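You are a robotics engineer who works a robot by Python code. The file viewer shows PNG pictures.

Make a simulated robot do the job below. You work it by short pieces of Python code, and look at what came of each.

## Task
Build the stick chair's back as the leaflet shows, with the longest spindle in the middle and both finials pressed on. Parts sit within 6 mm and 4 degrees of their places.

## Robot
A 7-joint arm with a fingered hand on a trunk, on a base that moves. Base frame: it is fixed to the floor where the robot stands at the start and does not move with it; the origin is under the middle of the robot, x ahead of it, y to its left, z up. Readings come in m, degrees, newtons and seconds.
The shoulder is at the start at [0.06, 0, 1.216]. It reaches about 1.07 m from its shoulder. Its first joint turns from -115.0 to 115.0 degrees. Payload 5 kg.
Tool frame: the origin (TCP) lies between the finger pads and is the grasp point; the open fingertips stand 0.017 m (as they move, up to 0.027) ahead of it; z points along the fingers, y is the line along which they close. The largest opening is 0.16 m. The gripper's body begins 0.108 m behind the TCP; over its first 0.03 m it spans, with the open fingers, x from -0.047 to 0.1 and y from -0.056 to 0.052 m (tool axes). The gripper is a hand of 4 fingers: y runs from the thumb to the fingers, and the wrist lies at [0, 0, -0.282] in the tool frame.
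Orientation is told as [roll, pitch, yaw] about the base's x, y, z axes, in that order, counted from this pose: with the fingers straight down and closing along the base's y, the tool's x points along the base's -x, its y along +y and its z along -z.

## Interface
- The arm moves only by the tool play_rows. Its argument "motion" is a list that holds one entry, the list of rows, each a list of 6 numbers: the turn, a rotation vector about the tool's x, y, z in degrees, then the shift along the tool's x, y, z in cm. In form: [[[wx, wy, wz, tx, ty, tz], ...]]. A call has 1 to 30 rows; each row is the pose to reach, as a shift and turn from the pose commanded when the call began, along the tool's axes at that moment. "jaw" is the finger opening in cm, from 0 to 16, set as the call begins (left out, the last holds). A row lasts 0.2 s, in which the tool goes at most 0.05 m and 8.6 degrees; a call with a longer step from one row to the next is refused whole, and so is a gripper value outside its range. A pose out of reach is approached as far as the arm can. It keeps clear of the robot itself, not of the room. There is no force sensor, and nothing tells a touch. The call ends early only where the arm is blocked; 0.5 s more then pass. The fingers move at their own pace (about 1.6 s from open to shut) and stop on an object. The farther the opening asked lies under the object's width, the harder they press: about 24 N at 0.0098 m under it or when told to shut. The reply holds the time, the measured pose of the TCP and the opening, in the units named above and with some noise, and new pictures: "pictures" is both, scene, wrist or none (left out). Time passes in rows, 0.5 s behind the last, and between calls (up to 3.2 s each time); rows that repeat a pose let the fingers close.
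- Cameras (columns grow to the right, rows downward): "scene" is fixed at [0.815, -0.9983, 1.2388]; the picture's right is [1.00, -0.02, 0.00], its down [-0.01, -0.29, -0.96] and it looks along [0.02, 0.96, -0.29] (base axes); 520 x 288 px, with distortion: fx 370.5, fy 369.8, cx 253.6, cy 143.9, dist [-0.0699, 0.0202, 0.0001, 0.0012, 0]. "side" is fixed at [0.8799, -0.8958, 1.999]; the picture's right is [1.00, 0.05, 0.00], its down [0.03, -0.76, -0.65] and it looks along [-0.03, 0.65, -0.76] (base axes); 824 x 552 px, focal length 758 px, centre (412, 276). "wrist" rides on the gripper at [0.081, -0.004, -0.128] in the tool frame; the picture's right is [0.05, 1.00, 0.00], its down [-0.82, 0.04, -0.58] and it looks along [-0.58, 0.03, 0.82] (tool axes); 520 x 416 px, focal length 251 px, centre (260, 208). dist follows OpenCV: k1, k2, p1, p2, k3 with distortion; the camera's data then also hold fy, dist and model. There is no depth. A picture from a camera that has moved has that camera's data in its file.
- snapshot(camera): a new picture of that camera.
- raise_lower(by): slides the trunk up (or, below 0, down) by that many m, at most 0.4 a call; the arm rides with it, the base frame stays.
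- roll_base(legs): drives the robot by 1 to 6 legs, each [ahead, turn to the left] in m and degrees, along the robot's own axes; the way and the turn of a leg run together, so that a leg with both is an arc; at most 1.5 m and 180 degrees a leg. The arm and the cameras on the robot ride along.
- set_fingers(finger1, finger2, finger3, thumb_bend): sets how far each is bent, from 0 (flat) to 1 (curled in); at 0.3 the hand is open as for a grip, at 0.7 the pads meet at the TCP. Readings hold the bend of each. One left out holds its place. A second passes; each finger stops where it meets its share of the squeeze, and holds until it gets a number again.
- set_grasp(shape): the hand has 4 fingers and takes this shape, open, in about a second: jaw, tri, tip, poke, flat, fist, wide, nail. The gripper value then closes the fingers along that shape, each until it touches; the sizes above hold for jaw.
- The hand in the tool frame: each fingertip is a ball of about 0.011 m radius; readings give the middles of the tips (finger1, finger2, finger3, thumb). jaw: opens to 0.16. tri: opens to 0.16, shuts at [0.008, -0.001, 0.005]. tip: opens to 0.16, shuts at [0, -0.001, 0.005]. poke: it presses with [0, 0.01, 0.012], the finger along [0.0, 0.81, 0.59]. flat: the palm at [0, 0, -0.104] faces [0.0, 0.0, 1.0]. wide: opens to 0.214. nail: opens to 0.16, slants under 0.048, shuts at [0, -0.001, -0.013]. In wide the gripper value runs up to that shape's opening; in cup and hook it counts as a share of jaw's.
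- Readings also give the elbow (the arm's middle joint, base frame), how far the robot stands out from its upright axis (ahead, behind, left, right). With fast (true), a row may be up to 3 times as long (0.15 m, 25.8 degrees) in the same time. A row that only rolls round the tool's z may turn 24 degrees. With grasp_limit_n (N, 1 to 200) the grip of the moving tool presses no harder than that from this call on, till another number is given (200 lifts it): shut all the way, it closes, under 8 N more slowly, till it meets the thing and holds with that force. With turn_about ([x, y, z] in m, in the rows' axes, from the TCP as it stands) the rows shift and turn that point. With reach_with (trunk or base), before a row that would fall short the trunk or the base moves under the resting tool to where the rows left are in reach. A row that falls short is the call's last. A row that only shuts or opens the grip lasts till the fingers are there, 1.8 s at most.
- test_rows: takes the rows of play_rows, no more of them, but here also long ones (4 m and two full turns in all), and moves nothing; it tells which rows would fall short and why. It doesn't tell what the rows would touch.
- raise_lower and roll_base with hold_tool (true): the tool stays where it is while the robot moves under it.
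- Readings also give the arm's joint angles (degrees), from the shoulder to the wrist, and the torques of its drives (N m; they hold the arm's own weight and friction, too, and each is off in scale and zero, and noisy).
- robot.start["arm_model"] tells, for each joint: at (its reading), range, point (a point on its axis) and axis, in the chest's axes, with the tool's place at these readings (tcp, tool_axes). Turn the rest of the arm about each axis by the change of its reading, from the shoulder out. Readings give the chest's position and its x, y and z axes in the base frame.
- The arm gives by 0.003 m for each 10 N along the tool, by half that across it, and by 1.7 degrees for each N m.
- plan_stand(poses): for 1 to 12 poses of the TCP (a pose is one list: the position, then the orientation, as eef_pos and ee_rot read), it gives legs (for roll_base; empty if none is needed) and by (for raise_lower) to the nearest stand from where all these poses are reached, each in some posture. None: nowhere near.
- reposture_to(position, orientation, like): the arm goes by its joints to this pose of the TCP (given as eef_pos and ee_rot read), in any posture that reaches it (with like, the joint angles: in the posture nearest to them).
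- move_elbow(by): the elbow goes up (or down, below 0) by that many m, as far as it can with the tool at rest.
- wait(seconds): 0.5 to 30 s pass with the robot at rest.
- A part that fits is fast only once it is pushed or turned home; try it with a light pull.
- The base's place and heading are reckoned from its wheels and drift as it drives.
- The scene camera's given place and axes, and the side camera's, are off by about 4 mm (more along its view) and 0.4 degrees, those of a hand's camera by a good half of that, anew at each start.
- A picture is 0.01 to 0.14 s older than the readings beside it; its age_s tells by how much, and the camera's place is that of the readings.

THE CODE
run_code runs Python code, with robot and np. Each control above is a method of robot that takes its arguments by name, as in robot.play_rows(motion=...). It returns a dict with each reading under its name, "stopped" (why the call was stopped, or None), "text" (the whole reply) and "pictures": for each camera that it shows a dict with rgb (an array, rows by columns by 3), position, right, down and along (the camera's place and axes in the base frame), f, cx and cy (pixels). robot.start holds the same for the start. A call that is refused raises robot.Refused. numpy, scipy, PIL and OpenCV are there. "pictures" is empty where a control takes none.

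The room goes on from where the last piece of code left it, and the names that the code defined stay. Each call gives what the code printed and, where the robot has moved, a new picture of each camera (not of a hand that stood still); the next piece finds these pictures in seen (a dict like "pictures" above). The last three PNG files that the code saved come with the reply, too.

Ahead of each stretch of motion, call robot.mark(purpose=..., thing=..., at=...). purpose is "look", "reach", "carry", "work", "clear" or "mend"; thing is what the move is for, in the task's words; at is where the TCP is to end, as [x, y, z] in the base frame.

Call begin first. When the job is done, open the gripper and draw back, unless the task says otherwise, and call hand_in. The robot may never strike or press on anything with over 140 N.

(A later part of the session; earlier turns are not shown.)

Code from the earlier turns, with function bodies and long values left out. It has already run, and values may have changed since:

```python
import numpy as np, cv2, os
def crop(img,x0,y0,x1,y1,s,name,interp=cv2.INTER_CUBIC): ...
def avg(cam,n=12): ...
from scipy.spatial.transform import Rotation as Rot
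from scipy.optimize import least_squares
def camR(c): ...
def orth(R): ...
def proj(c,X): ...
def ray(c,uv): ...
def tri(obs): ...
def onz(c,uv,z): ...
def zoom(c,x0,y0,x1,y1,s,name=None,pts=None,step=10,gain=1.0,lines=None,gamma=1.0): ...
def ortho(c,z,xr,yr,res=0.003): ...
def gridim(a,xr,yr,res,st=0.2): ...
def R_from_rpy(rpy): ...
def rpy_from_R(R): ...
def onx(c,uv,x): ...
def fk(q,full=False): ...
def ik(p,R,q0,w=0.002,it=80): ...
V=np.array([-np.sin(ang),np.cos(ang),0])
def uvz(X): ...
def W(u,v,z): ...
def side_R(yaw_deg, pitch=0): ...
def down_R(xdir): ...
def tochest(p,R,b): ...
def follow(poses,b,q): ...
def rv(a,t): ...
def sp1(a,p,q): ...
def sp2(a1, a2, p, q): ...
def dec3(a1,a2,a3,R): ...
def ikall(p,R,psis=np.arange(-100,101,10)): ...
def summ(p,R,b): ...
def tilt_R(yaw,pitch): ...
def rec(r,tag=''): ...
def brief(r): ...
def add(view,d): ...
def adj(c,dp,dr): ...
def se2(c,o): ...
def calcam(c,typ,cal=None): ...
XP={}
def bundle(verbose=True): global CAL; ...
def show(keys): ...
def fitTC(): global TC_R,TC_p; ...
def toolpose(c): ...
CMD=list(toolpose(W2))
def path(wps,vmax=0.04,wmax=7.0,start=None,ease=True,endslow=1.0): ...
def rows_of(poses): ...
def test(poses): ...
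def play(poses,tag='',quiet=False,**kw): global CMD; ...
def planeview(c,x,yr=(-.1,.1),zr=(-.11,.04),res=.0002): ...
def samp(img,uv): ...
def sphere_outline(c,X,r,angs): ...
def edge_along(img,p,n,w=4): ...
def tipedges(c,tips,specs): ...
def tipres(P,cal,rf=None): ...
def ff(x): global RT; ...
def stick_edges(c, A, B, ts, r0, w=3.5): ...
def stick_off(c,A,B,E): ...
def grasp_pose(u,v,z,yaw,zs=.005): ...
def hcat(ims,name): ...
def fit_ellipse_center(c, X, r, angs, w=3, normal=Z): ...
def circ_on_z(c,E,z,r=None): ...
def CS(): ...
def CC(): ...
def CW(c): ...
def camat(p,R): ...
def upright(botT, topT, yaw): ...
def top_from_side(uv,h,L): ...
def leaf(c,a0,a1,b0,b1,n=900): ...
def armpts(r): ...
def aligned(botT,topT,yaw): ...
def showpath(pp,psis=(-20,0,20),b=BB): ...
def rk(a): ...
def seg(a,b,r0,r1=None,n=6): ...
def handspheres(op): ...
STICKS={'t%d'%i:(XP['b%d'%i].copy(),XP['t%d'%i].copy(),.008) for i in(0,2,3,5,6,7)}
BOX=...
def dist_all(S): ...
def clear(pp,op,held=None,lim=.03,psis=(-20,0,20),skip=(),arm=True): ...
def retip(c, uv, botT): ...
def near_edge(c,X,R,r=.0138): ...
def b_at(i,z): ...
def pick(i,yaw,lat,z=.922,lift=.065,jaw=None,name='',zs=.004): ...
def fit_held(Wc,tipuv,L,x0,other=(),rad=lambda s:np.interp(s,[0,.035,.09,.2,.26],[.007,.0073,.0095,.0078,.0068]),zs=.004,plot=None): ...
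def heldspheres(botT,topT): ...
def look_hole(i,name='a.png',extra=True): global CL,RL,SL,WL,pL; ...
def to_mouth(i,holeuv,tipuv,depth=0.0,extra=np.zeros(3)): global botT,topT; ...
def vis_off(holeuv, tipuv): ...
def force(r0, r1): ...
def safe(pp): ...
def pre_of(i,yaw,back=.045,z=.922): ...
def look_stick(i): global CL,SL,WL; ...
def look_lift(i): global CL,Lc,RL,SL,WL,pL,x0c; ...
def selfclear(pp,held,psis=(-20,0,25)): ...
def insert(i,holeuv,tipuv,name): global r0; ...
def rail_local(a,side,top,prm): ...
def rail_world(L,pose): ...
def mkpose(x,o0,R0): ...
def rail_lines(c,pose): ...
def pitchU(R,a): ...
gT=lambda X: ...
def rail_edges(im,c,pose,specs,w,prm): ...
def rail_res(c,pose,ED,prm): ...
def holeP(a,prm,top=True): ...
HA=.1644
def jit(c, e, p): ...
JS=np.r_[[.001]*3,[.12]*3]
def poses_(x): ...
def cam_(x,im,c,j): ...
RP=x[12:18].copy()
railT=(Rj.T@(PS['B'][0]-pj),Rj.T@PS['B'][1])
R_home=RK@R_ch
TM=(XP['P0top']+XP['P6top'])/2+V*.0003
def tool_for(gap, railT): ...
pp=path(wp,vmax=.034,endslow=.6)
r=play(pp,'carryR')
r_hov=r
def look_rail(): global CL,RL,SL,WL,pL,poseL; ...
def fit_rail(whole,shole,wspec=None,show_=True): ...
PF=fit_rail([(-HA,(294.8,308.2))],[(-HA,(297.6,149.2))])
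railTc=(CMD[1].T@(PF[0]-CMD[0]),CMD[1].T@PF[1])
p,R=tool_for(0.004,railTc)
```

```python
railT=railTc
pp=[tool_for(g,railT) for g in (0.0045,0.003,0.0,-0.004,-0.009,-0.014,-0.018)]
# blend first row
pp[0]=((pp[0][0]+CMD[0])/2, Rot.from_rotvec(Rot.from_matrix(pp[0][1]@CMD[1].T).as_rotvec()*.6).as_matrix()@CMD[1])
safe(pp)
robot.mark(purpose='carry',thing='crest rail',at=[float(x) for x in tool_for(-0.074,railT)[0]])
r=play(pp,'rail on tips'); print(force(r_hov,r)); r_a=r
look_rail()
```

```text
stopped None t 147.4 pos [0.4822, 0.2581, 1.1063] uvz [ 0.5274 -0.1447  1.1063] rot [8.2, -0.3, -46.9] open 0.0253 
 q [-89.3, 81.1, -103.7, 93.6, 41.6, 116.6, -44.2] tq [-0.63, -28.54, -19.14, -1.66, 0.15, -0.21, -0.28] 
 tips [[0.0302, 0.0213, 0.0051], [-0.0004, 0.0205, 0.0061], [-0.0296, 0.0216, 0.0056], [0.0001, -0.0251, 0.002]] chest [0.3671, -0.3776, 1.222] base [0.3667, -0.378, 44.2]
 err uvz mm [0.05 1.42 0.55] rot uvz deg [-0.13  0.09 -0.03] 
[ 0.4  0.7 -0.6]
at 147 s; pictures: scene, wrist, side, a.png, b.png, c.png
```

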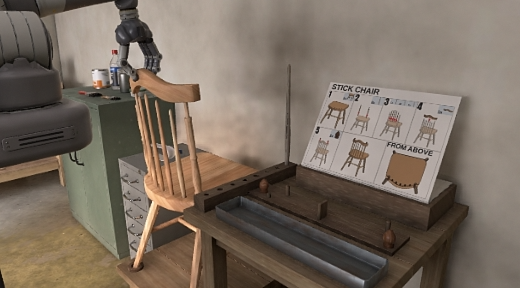

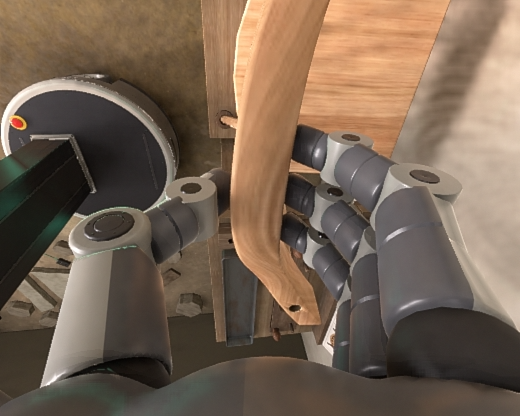

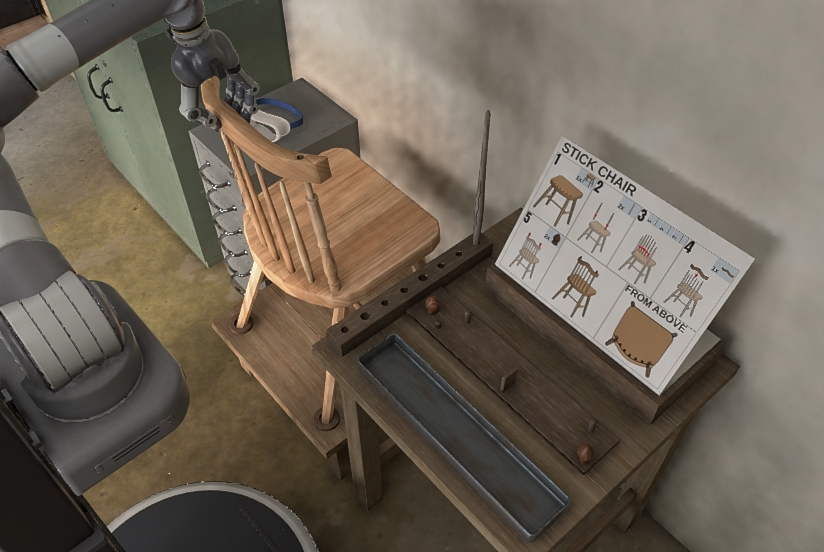

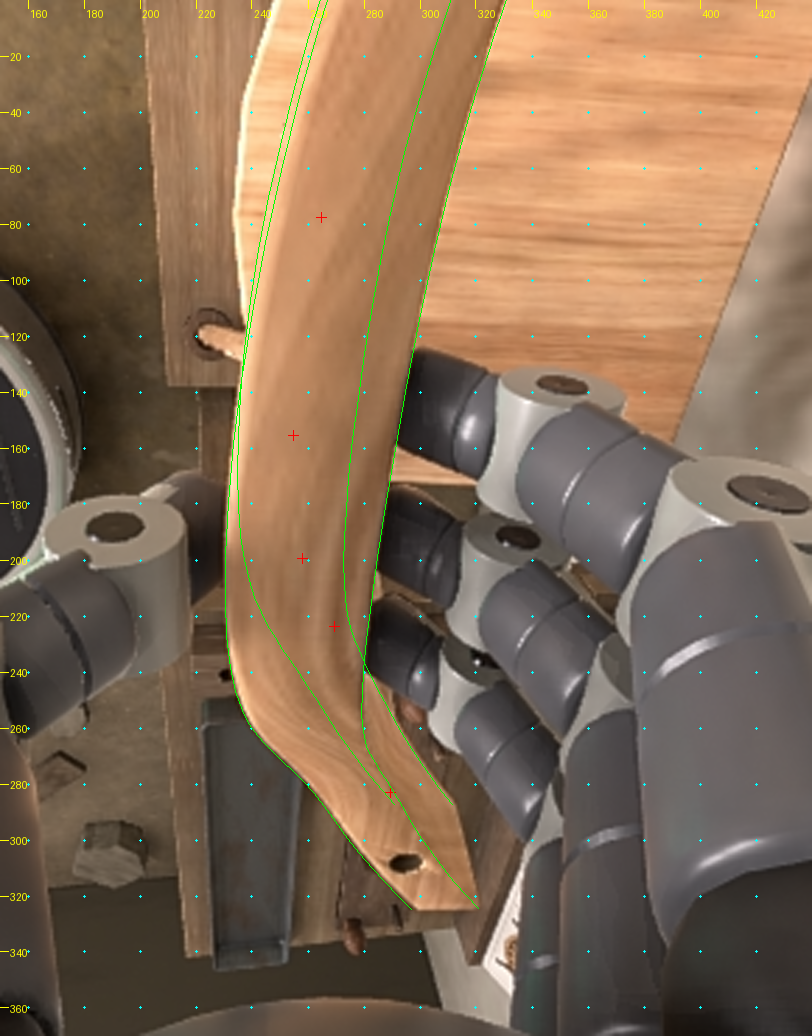

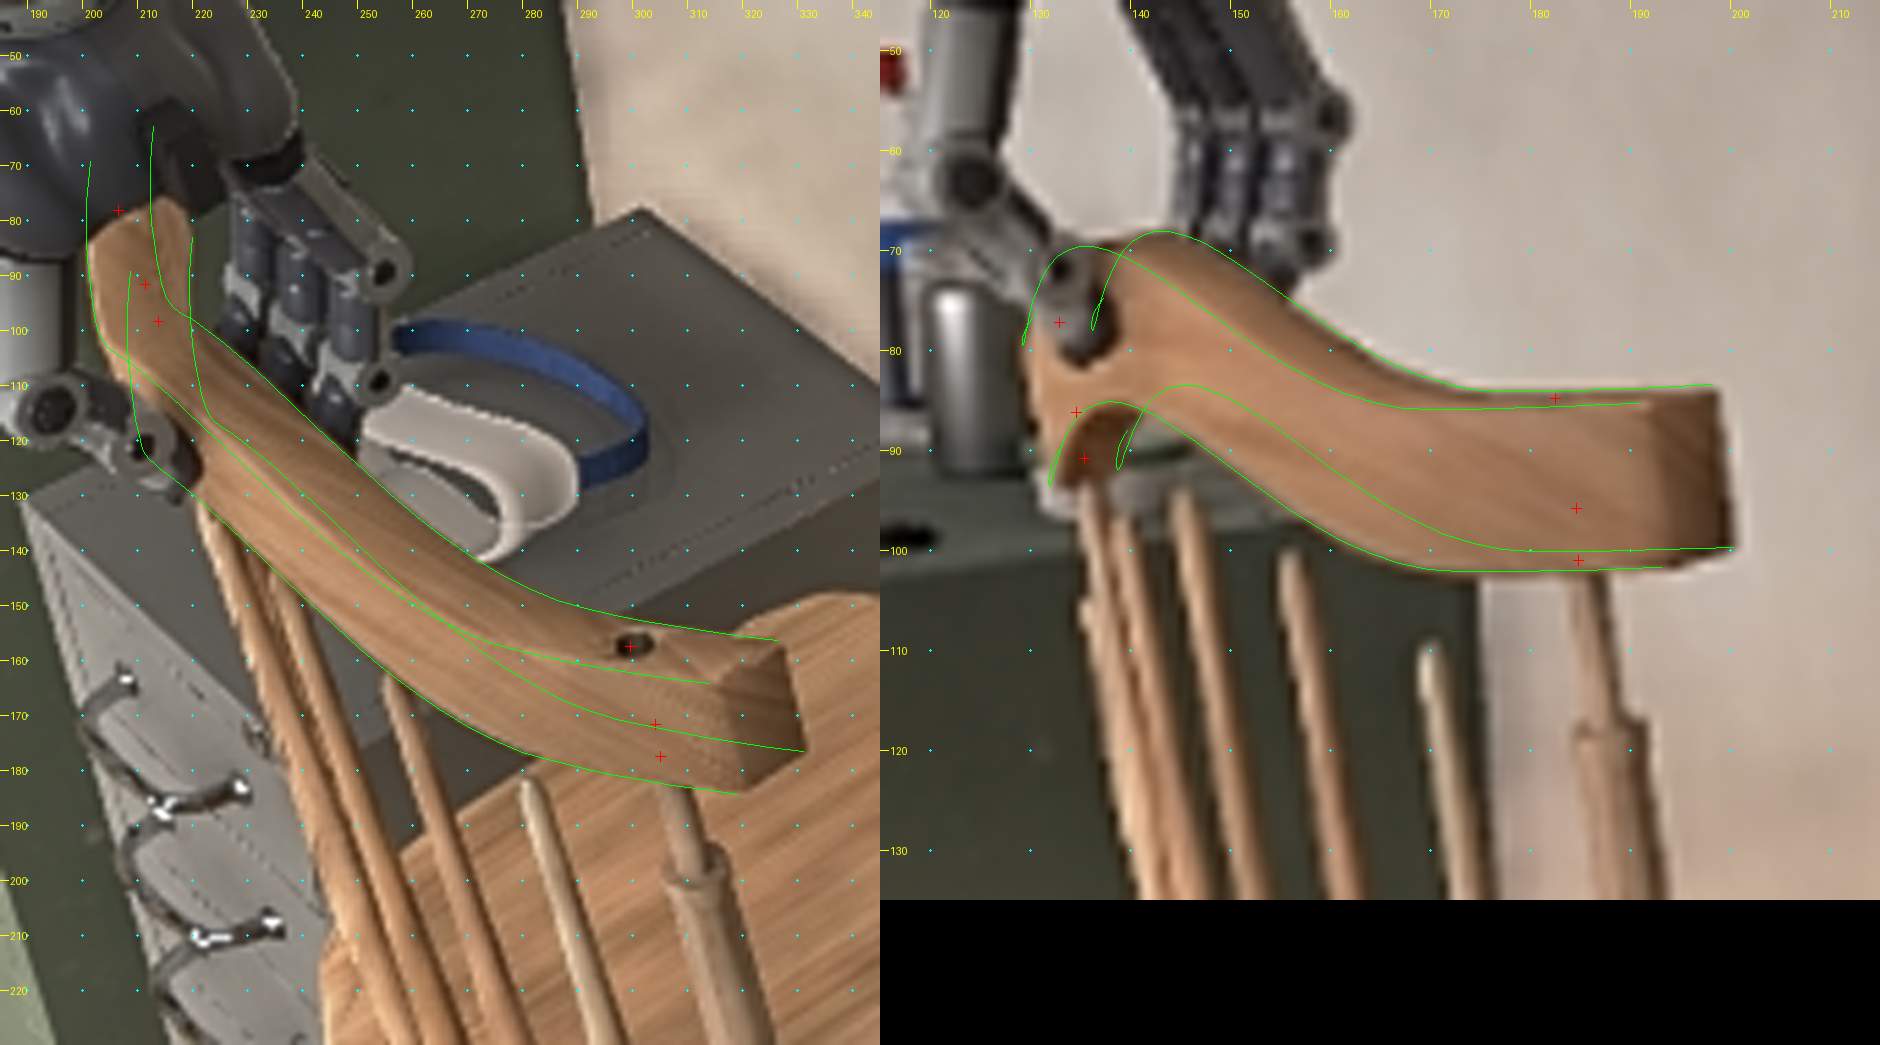

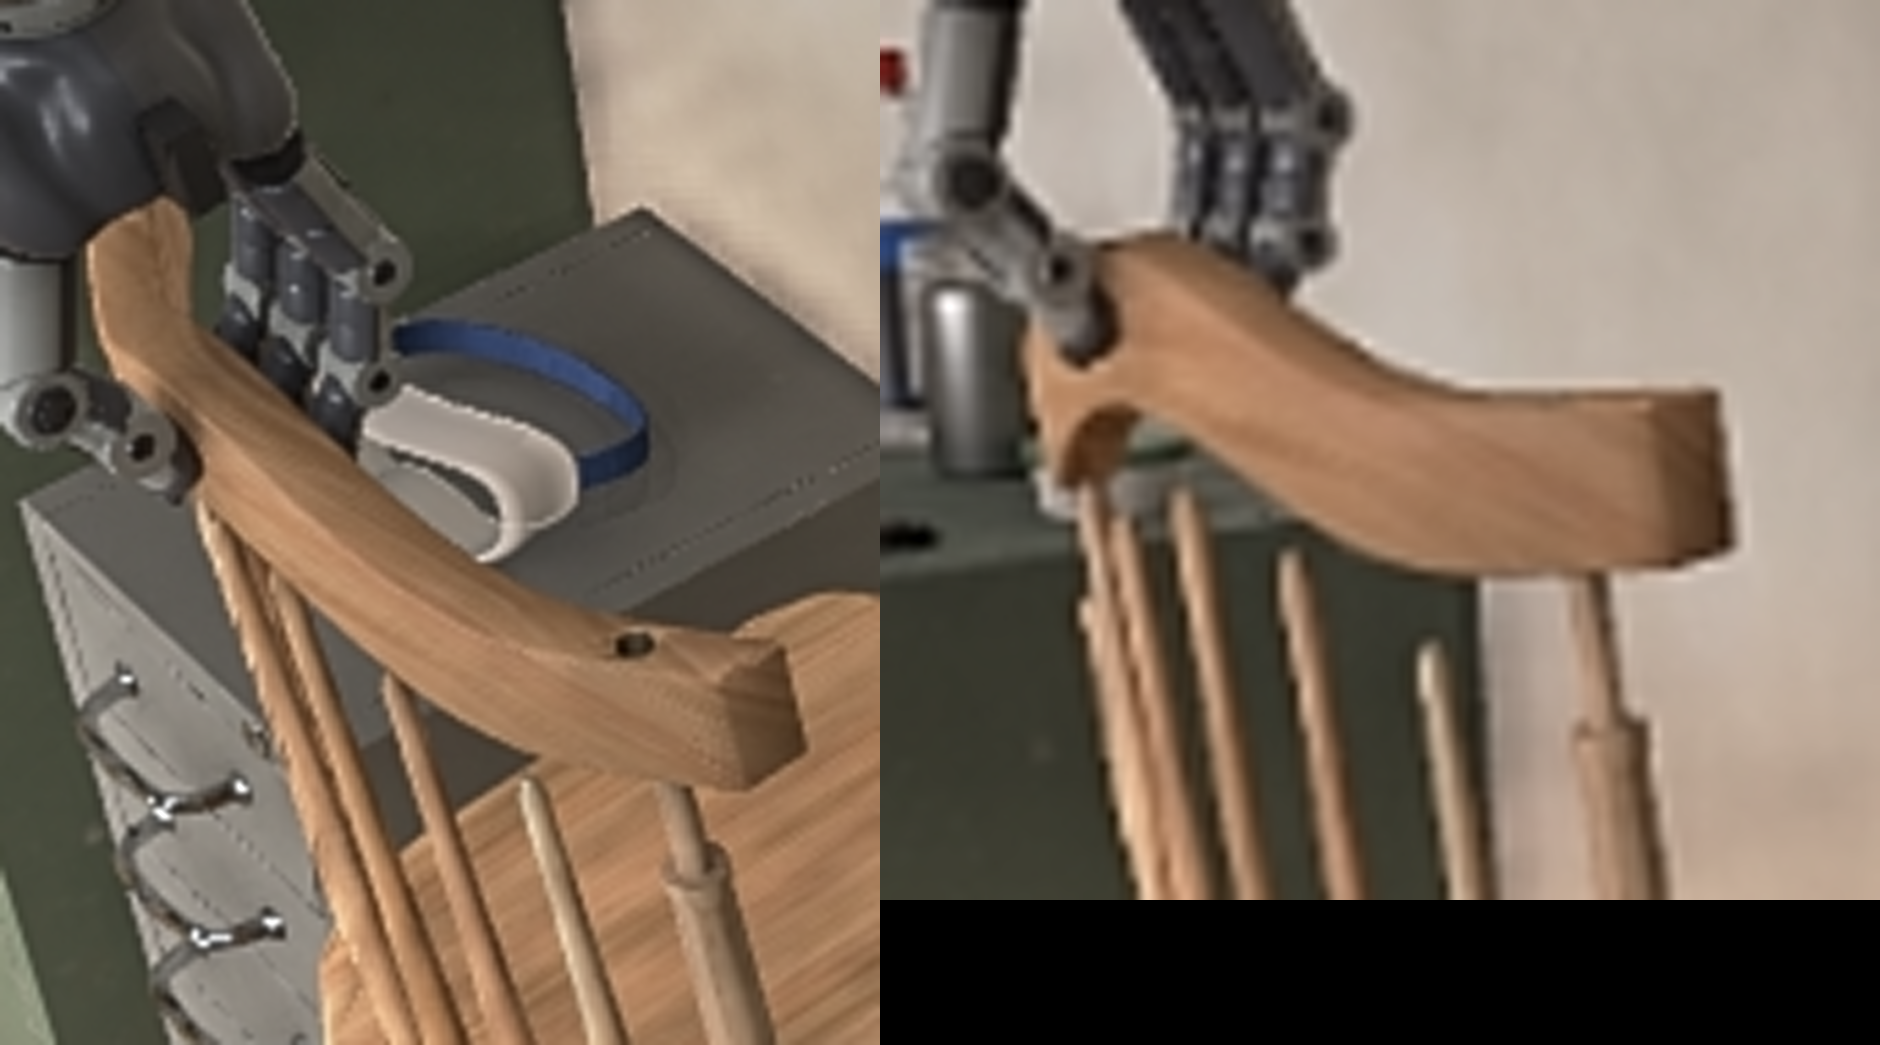

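```python
off=-V*0.0009
def railpose(g): 
    p,R=tool_for(g,railT); return p+off,R
pp=[railpose(g) for g in (-0.023,-0.031,-0.039,-0.045,-0.049,-0.053,-0.057,-0.060)]
safe(pp)
r=play(pp,'rail on spindles'); print(force(r_a,r)); r_b=r
look_rail()
```

```text
stopped None t 149.5 pos [0.4869, 0.2592, 1.0658] uvz [ 0.5316 -0.1471  1.0658] rot [8.2, -0.3, -46.9] open 0.0253 
 q [-89.1, 85.2, -102.1, 95.3, 46.8, 114.5, -43.9] tq [-1.13, -28.94, -19.45, -0.31, 0.14, -0.26, -0.33] 
 tips [[0.0302, 0.0213, 0.0051], [-0.0004, 0.0205, 0.0061], [-0.0296, 0.0216, 0.0056], [0.0001, -0.0251, 0.002]] chest [0.3669, -0.3772, 1.2204] base [0.3667, -0.378, 44.2]
 err uvz mm [-0.86  0.67  0.45] rot uvz deg [-0.13  0.05 -0.13] 
[ 3.5  2.1 -1.9]
at 149 s; pictures: scene, wrist, side, a.png, b.png, c.png
```

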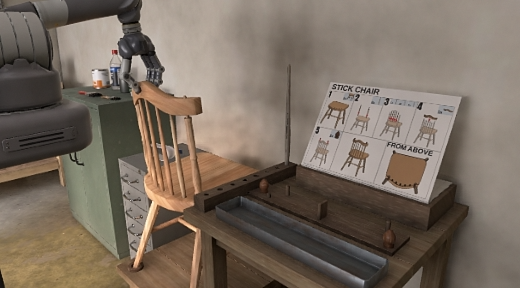

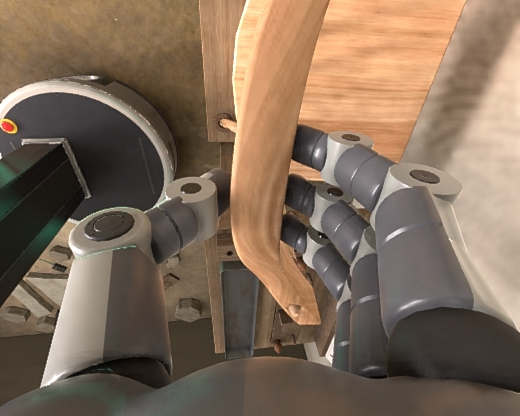

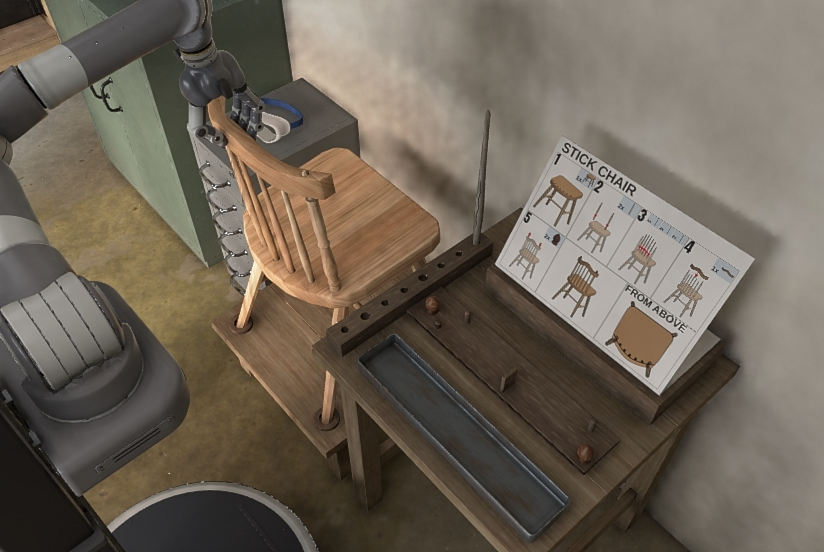

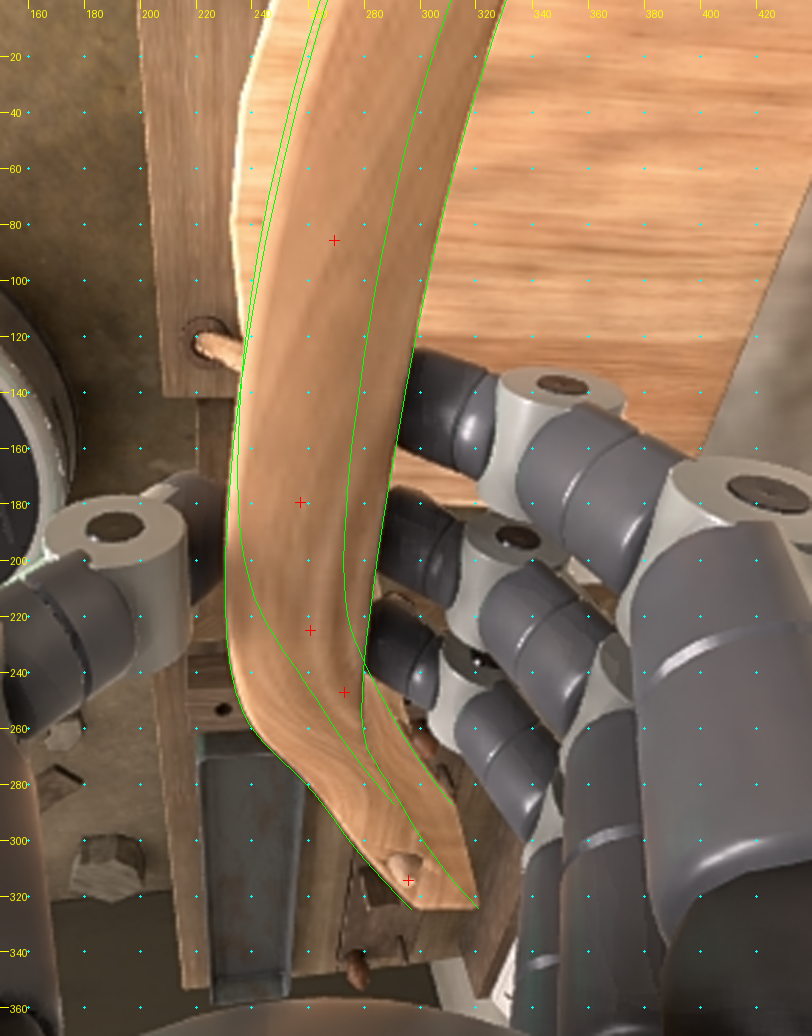

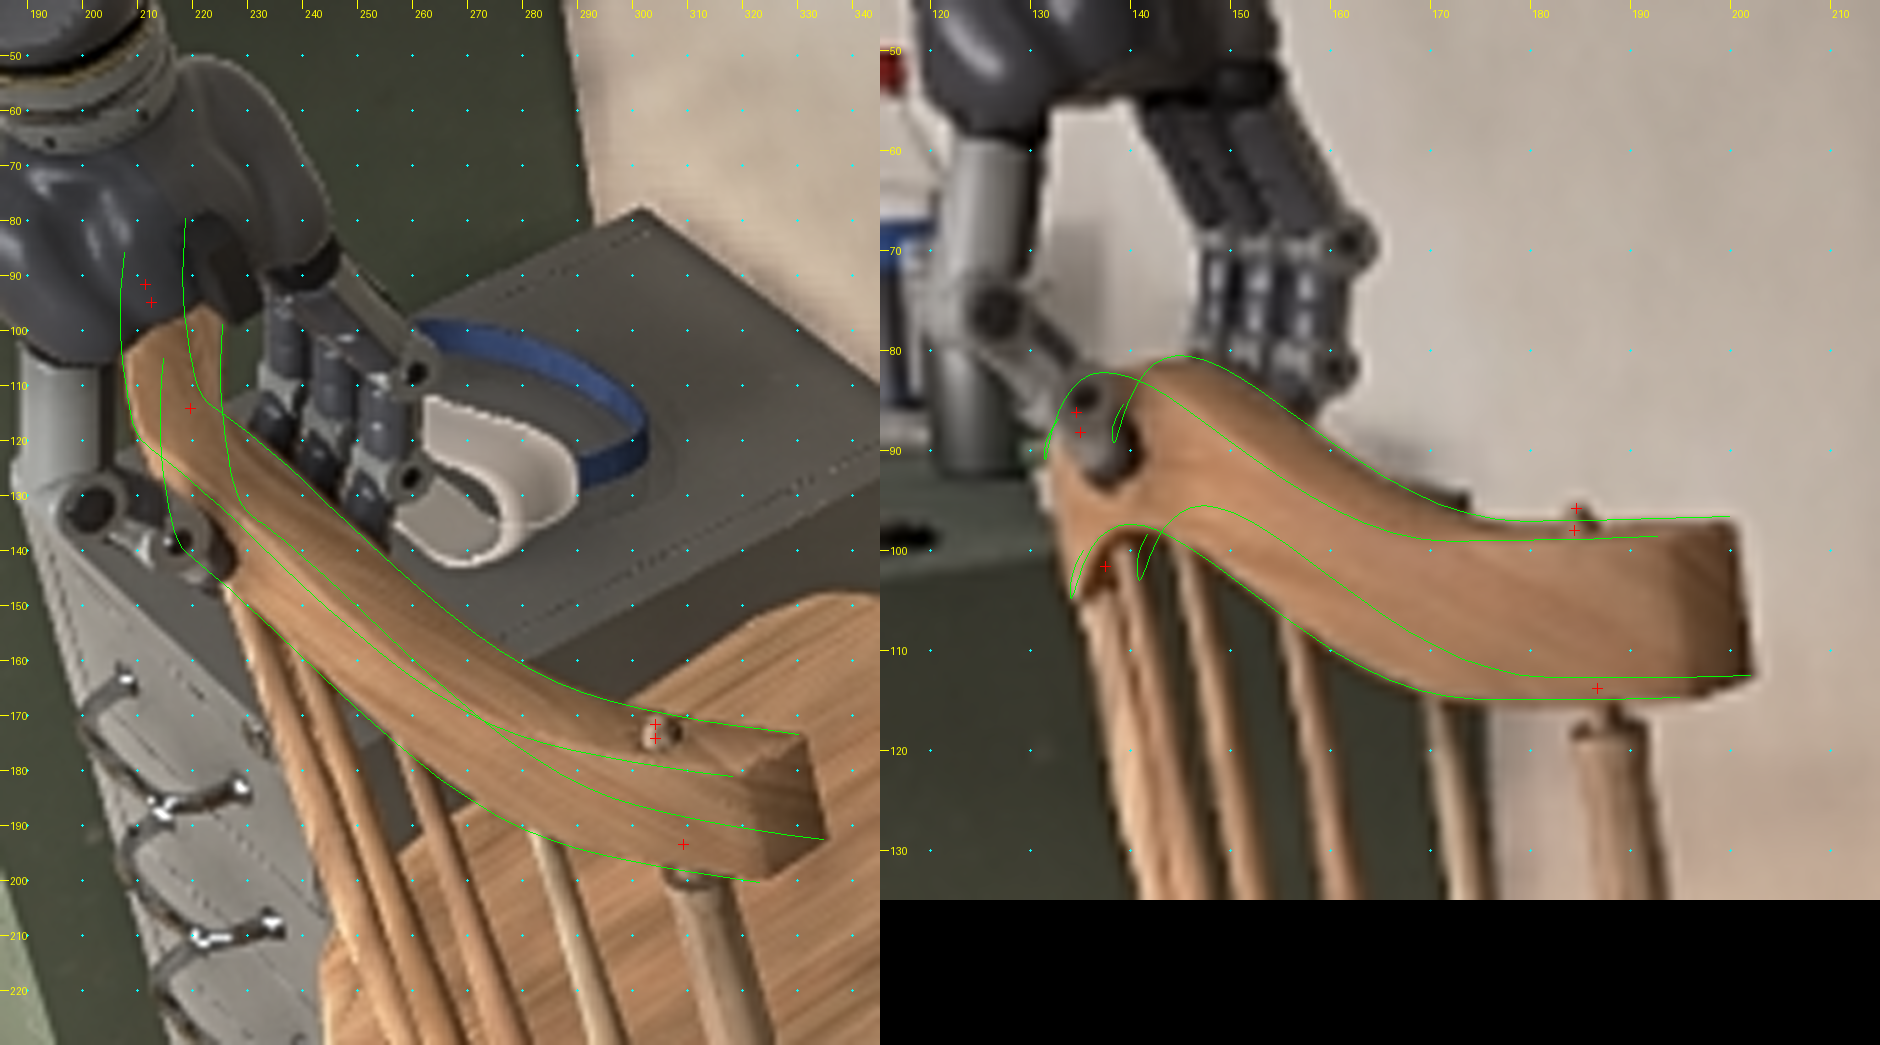

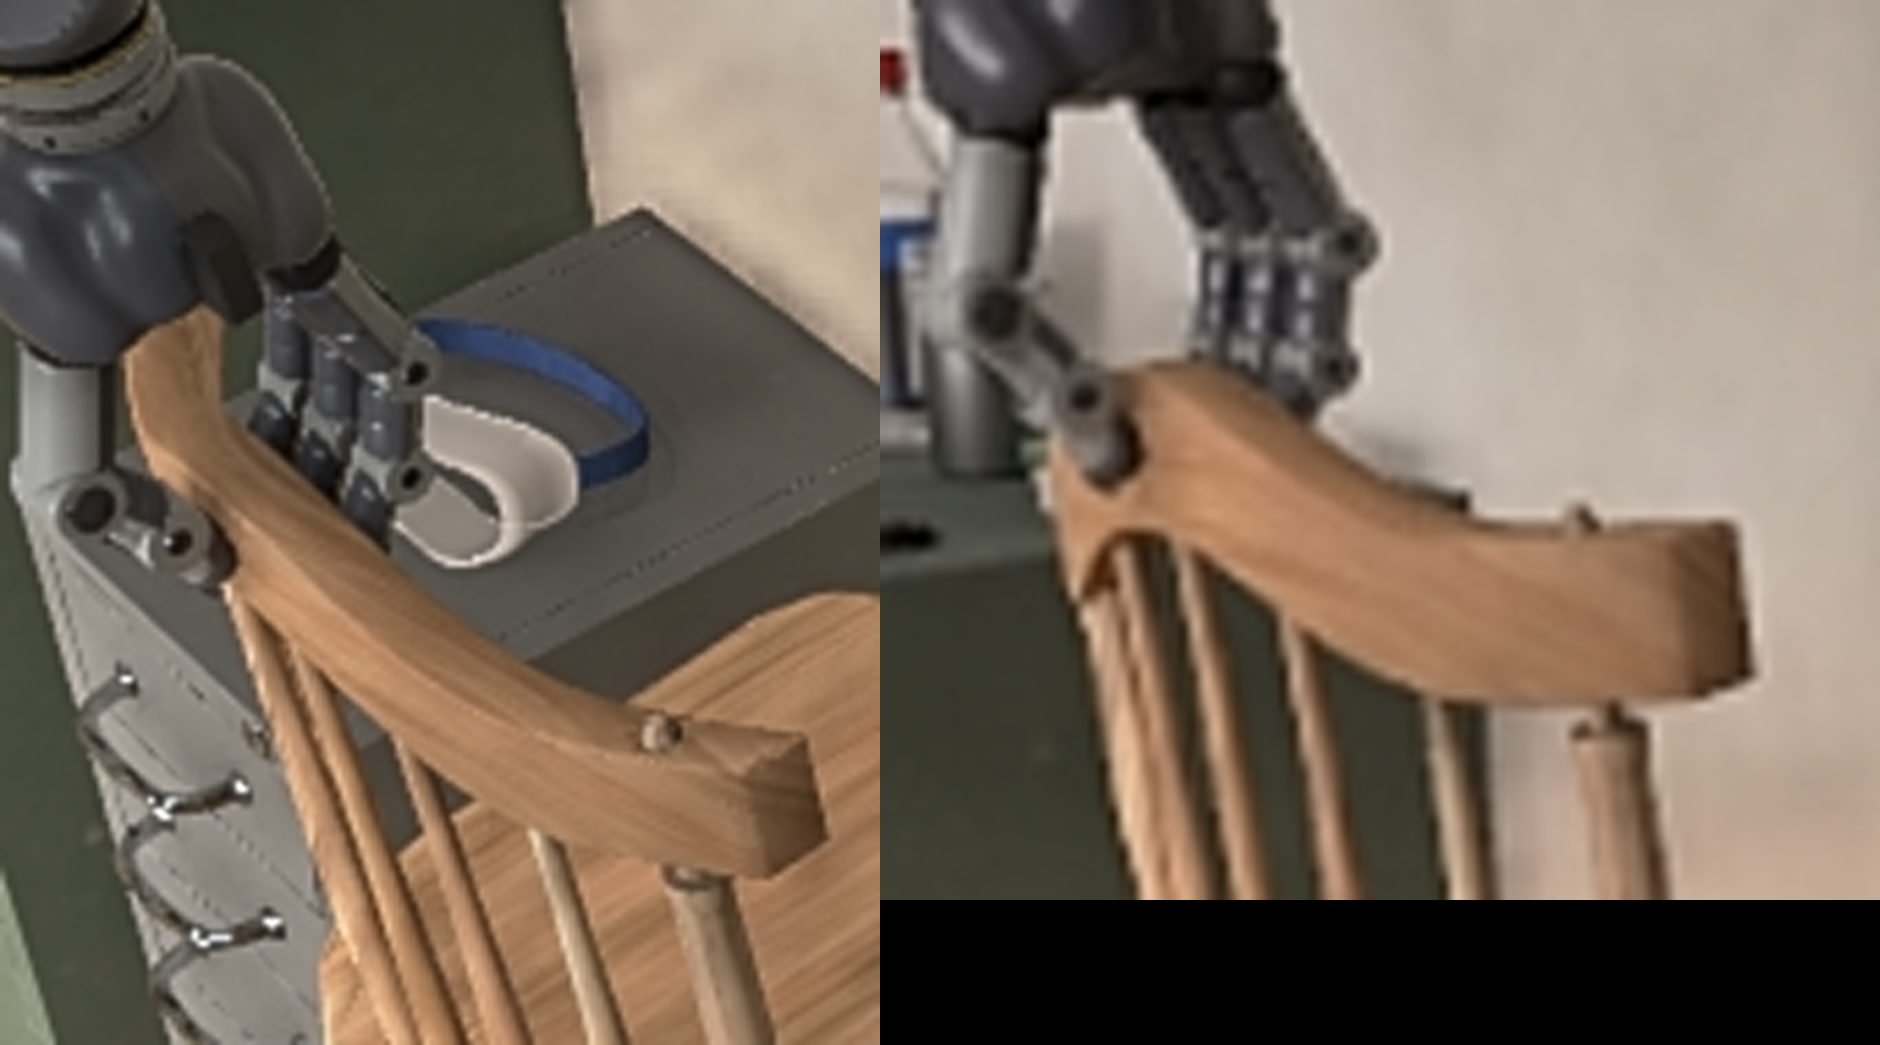

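```python
pp=[railpose(g) for g in (-0.064,-0.068,-0.072,-0.075,-0.077,-0.0785)]
safe(pp)
robot.mark(purpose='work',thing='crest rail',at=[float(x) for x in pp[-1][0]])
r=play(pp,'rail home'); print(force(r_b,r)); r_c=r
look_rail()
```

```text
stopped None t 151.0 pos [0.49, 0.2588, 1.0527] uvz [ 0.5336 -0.1496  1.0527] rot [8.5, 0.0, -47.0] open 0.0258 
 q [-89.1, 86.4, -101.4, 96.0, 48.8, 113.2, -43.6] tq [0.75, -24.43, -13.98, 0.04, 0.0, -0.32, -0.29] 
 tips [[0.0302, 0.0213, 0.0051], [-0.0004, 0.0205, 0.0061], [-0.0296, 0.0216, 0.0056], [0.0001, -0.0251, 0.002]] chest [0.3653, -0.3775, 1.2212] base [0.3666, -0.3781, 44.2]
 err uvz mm [-0.16 -1.69  5.56] rot uvz deg [ 0.  -0.2  0. ] 
[-3.7  0.5 12.7]
at 151 s; pictures: scene, wrist, side, a.png, b.png, c.png
```

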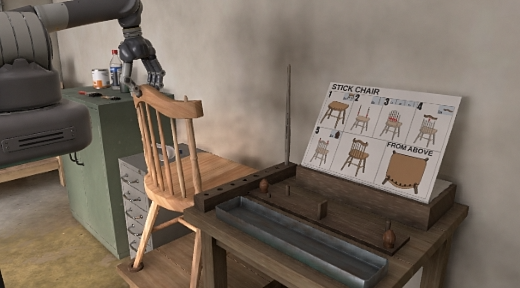

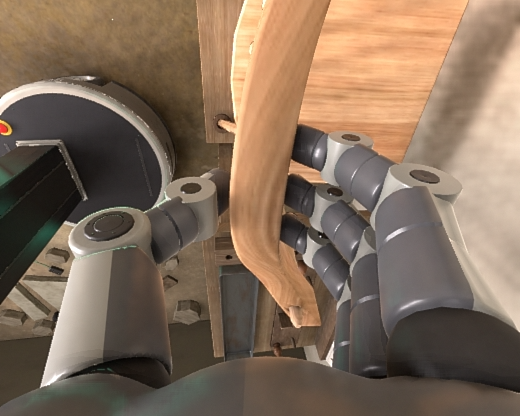

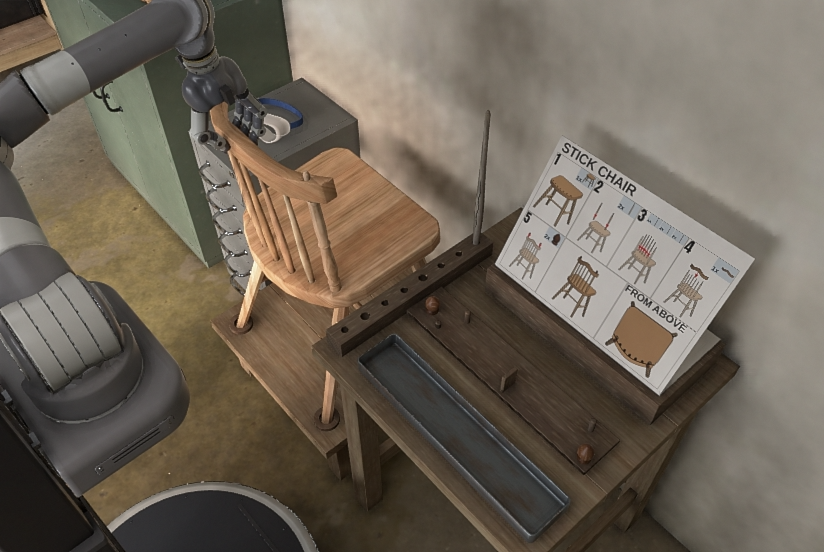

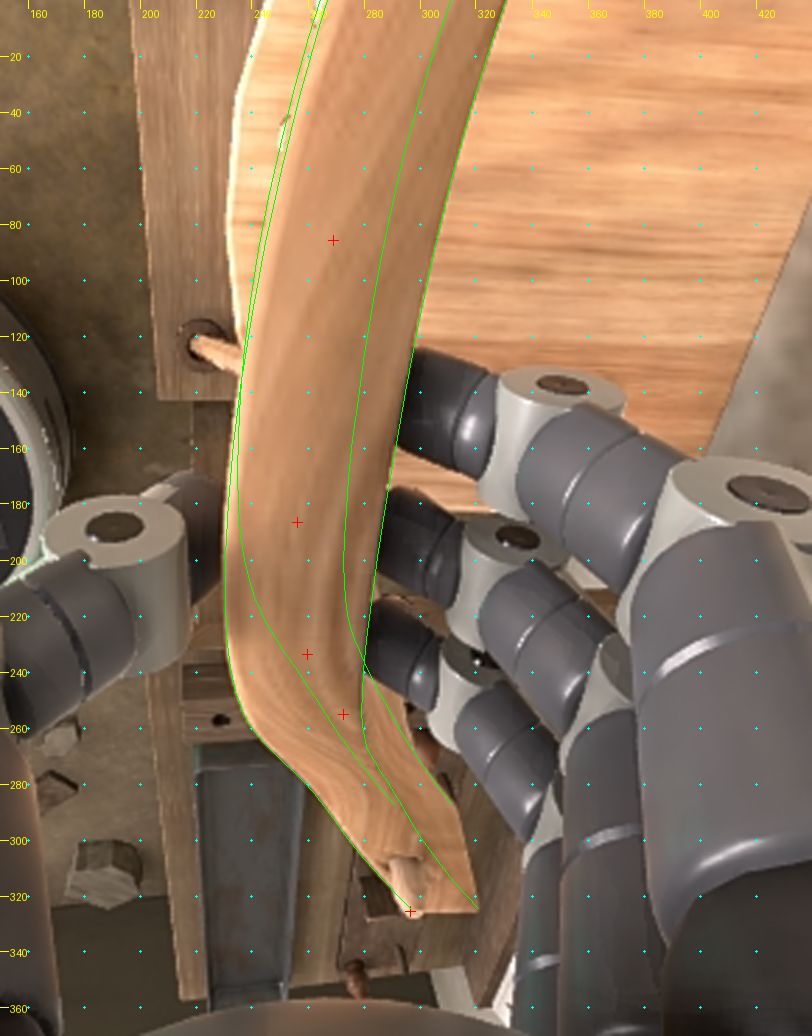

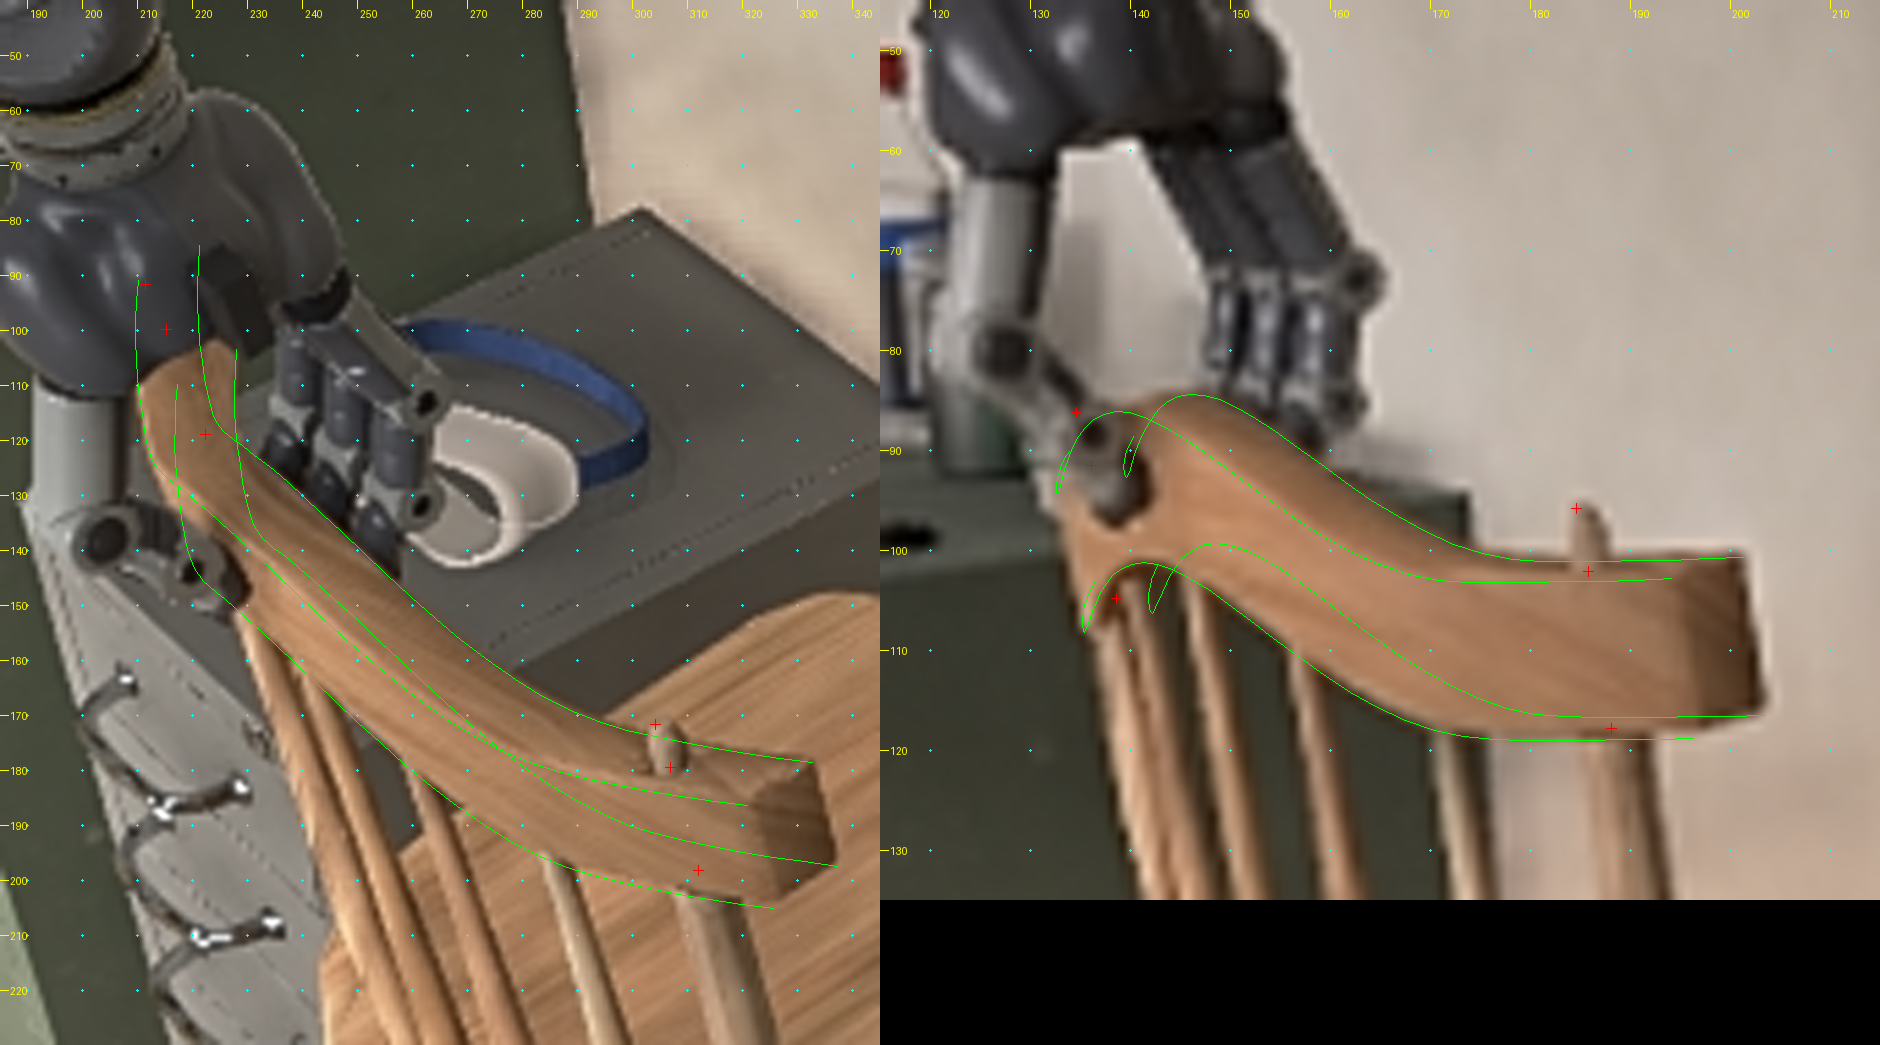

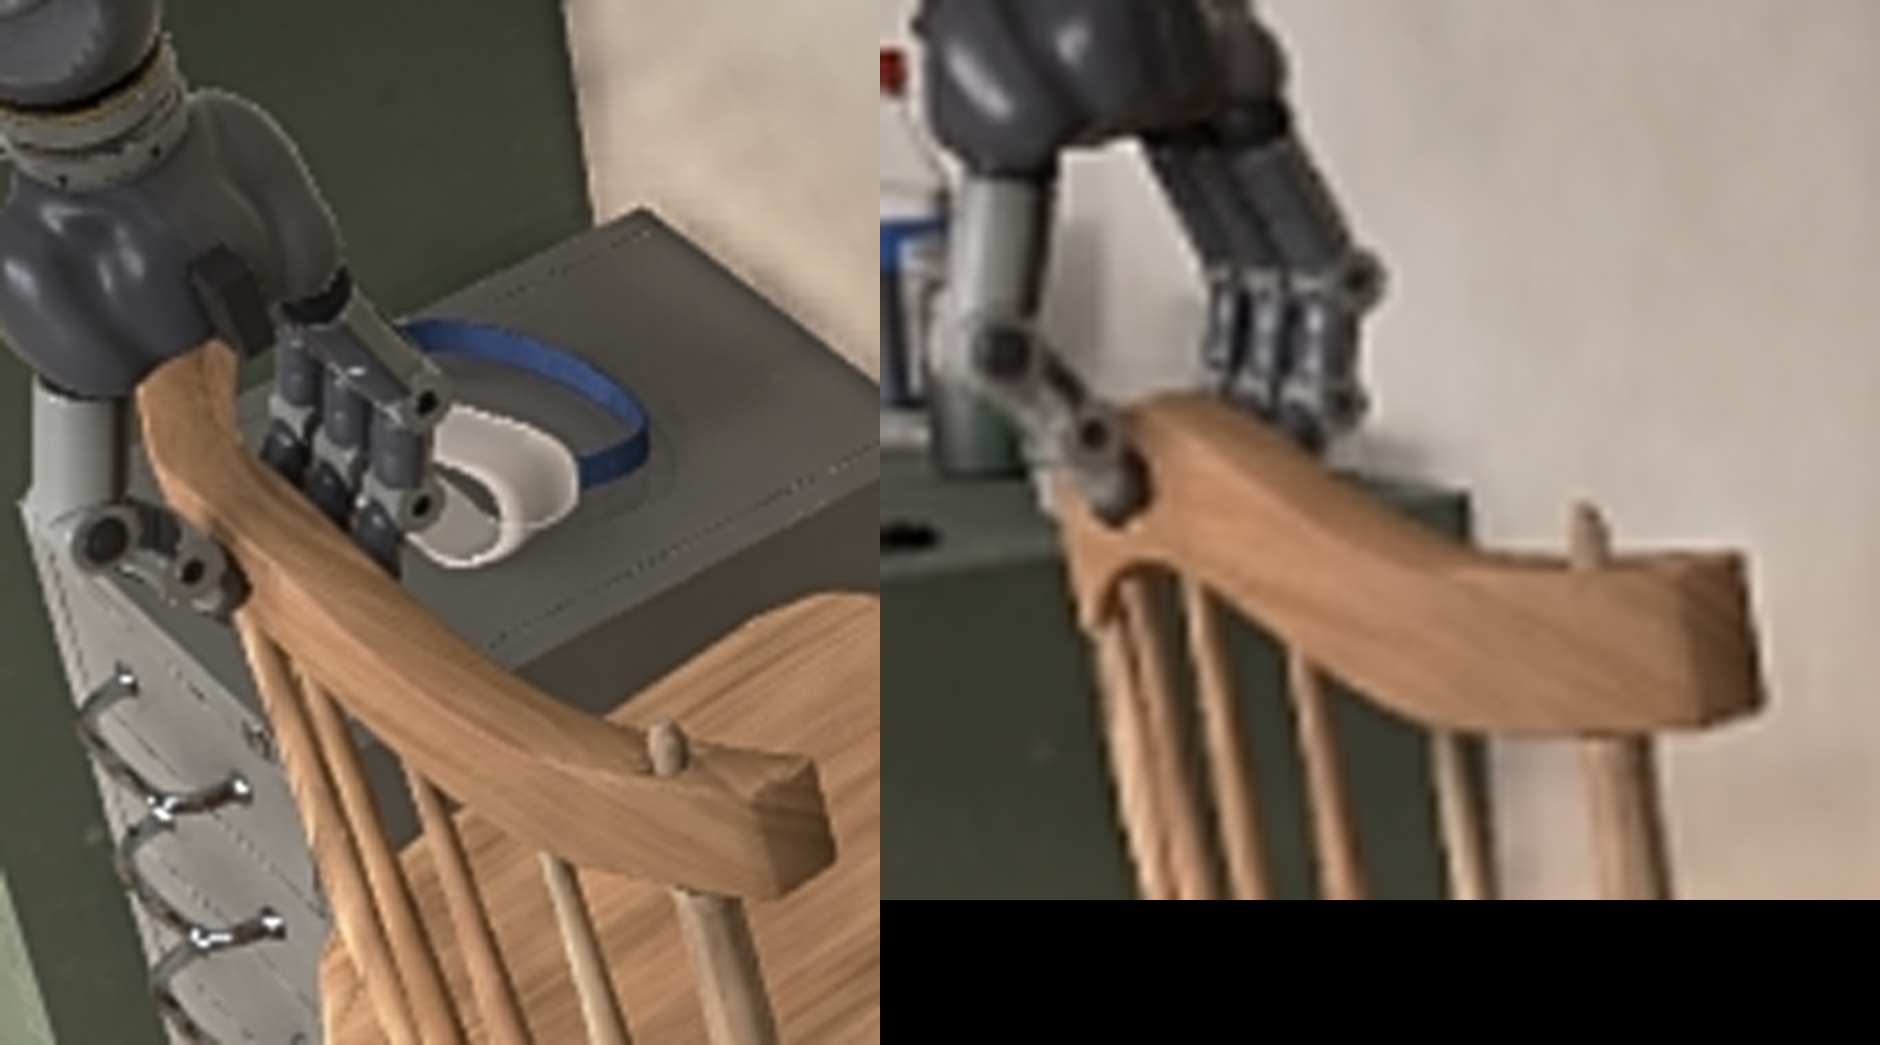

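```python
Sf=avg('side',12); Cf=avg('scene',12)
ims=[]
for k in('f0','f1'):
    row=[]
    for im,c,h,s in((Sf,CS(),22,10),(Cf,CC(),22,10)):
        u,v=proj(c,[XP[k]])[0]; row.append(zoom(im,u-h,v-h,u+h,v+h,s,step=10,gamma=.6,pts=[(u,v)]))
    ims+=row
hcat(ims,'a.png')
ims=[]
for nm,k in(('WF0','f0'),('W12','f0'),('W30','f1'),('W31','f1')):
    im=globals()[nm]; c=CW(im); u,v=proj(c,[XP[k]])[0]; print(nm,u,v,np.linalg.norm(c['position']-XP[k]),uvz(c['position']))
    h=36; ims.append(zoom(im,u-h,v-h,u+h,v+h,6,step=10,gamma=.6,pts=[(u,v)]))
hcat(ims,'b.png')
zoom(Sf,500,130,760,400,4,'c.png',step=0)
print(BOX)
```

```text
WF0 297.39485083898194 327.9591197588988 0.2687435702176265 [ 0.6057 -0.6523  1.0032]
W12 226.80915575777468 330.93878210656203 0.26330282322554494 [ 0.7094 -0.6746  1.0035]
W30 250.4606896270963 259.7901863552344 0.3728042241778147 [ 0.6765 -0.7044  1.0263]
W31 249.6341896476513 298.06645540842385 0.3331632153295723 [ 0.6756 -0.7041  0.9631]
{'table': ((0.452, -1.08, 0), (1.03, -0.443, 0.742)), 'rack': ((0.485, -0.515, 0.74), (0.91, -0.46, 0.785)), 'seat': ((0.54, -0.36, 0.63), (0.92, 0.07, 0.675)), 'rail': ((0.66, -0.985, 0.74), (0.77, -0.58, 0.858)), 'f0': ((0.678, -0.569, 0.74), (0.715, -0.532, 0.798)), 'f1': ((0.654, -0.996, 0.74), (0.69, -0.96, 0.798)), 'tray': ((0.48, -1.05, 0.74), (0.6, -0.53, 0.768)), 'stand': ((0.825, -1.01, 0.74), (1.02, -0.57, 0.812))}
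at 151 s; pictures: a.png, b.png, c.png
```

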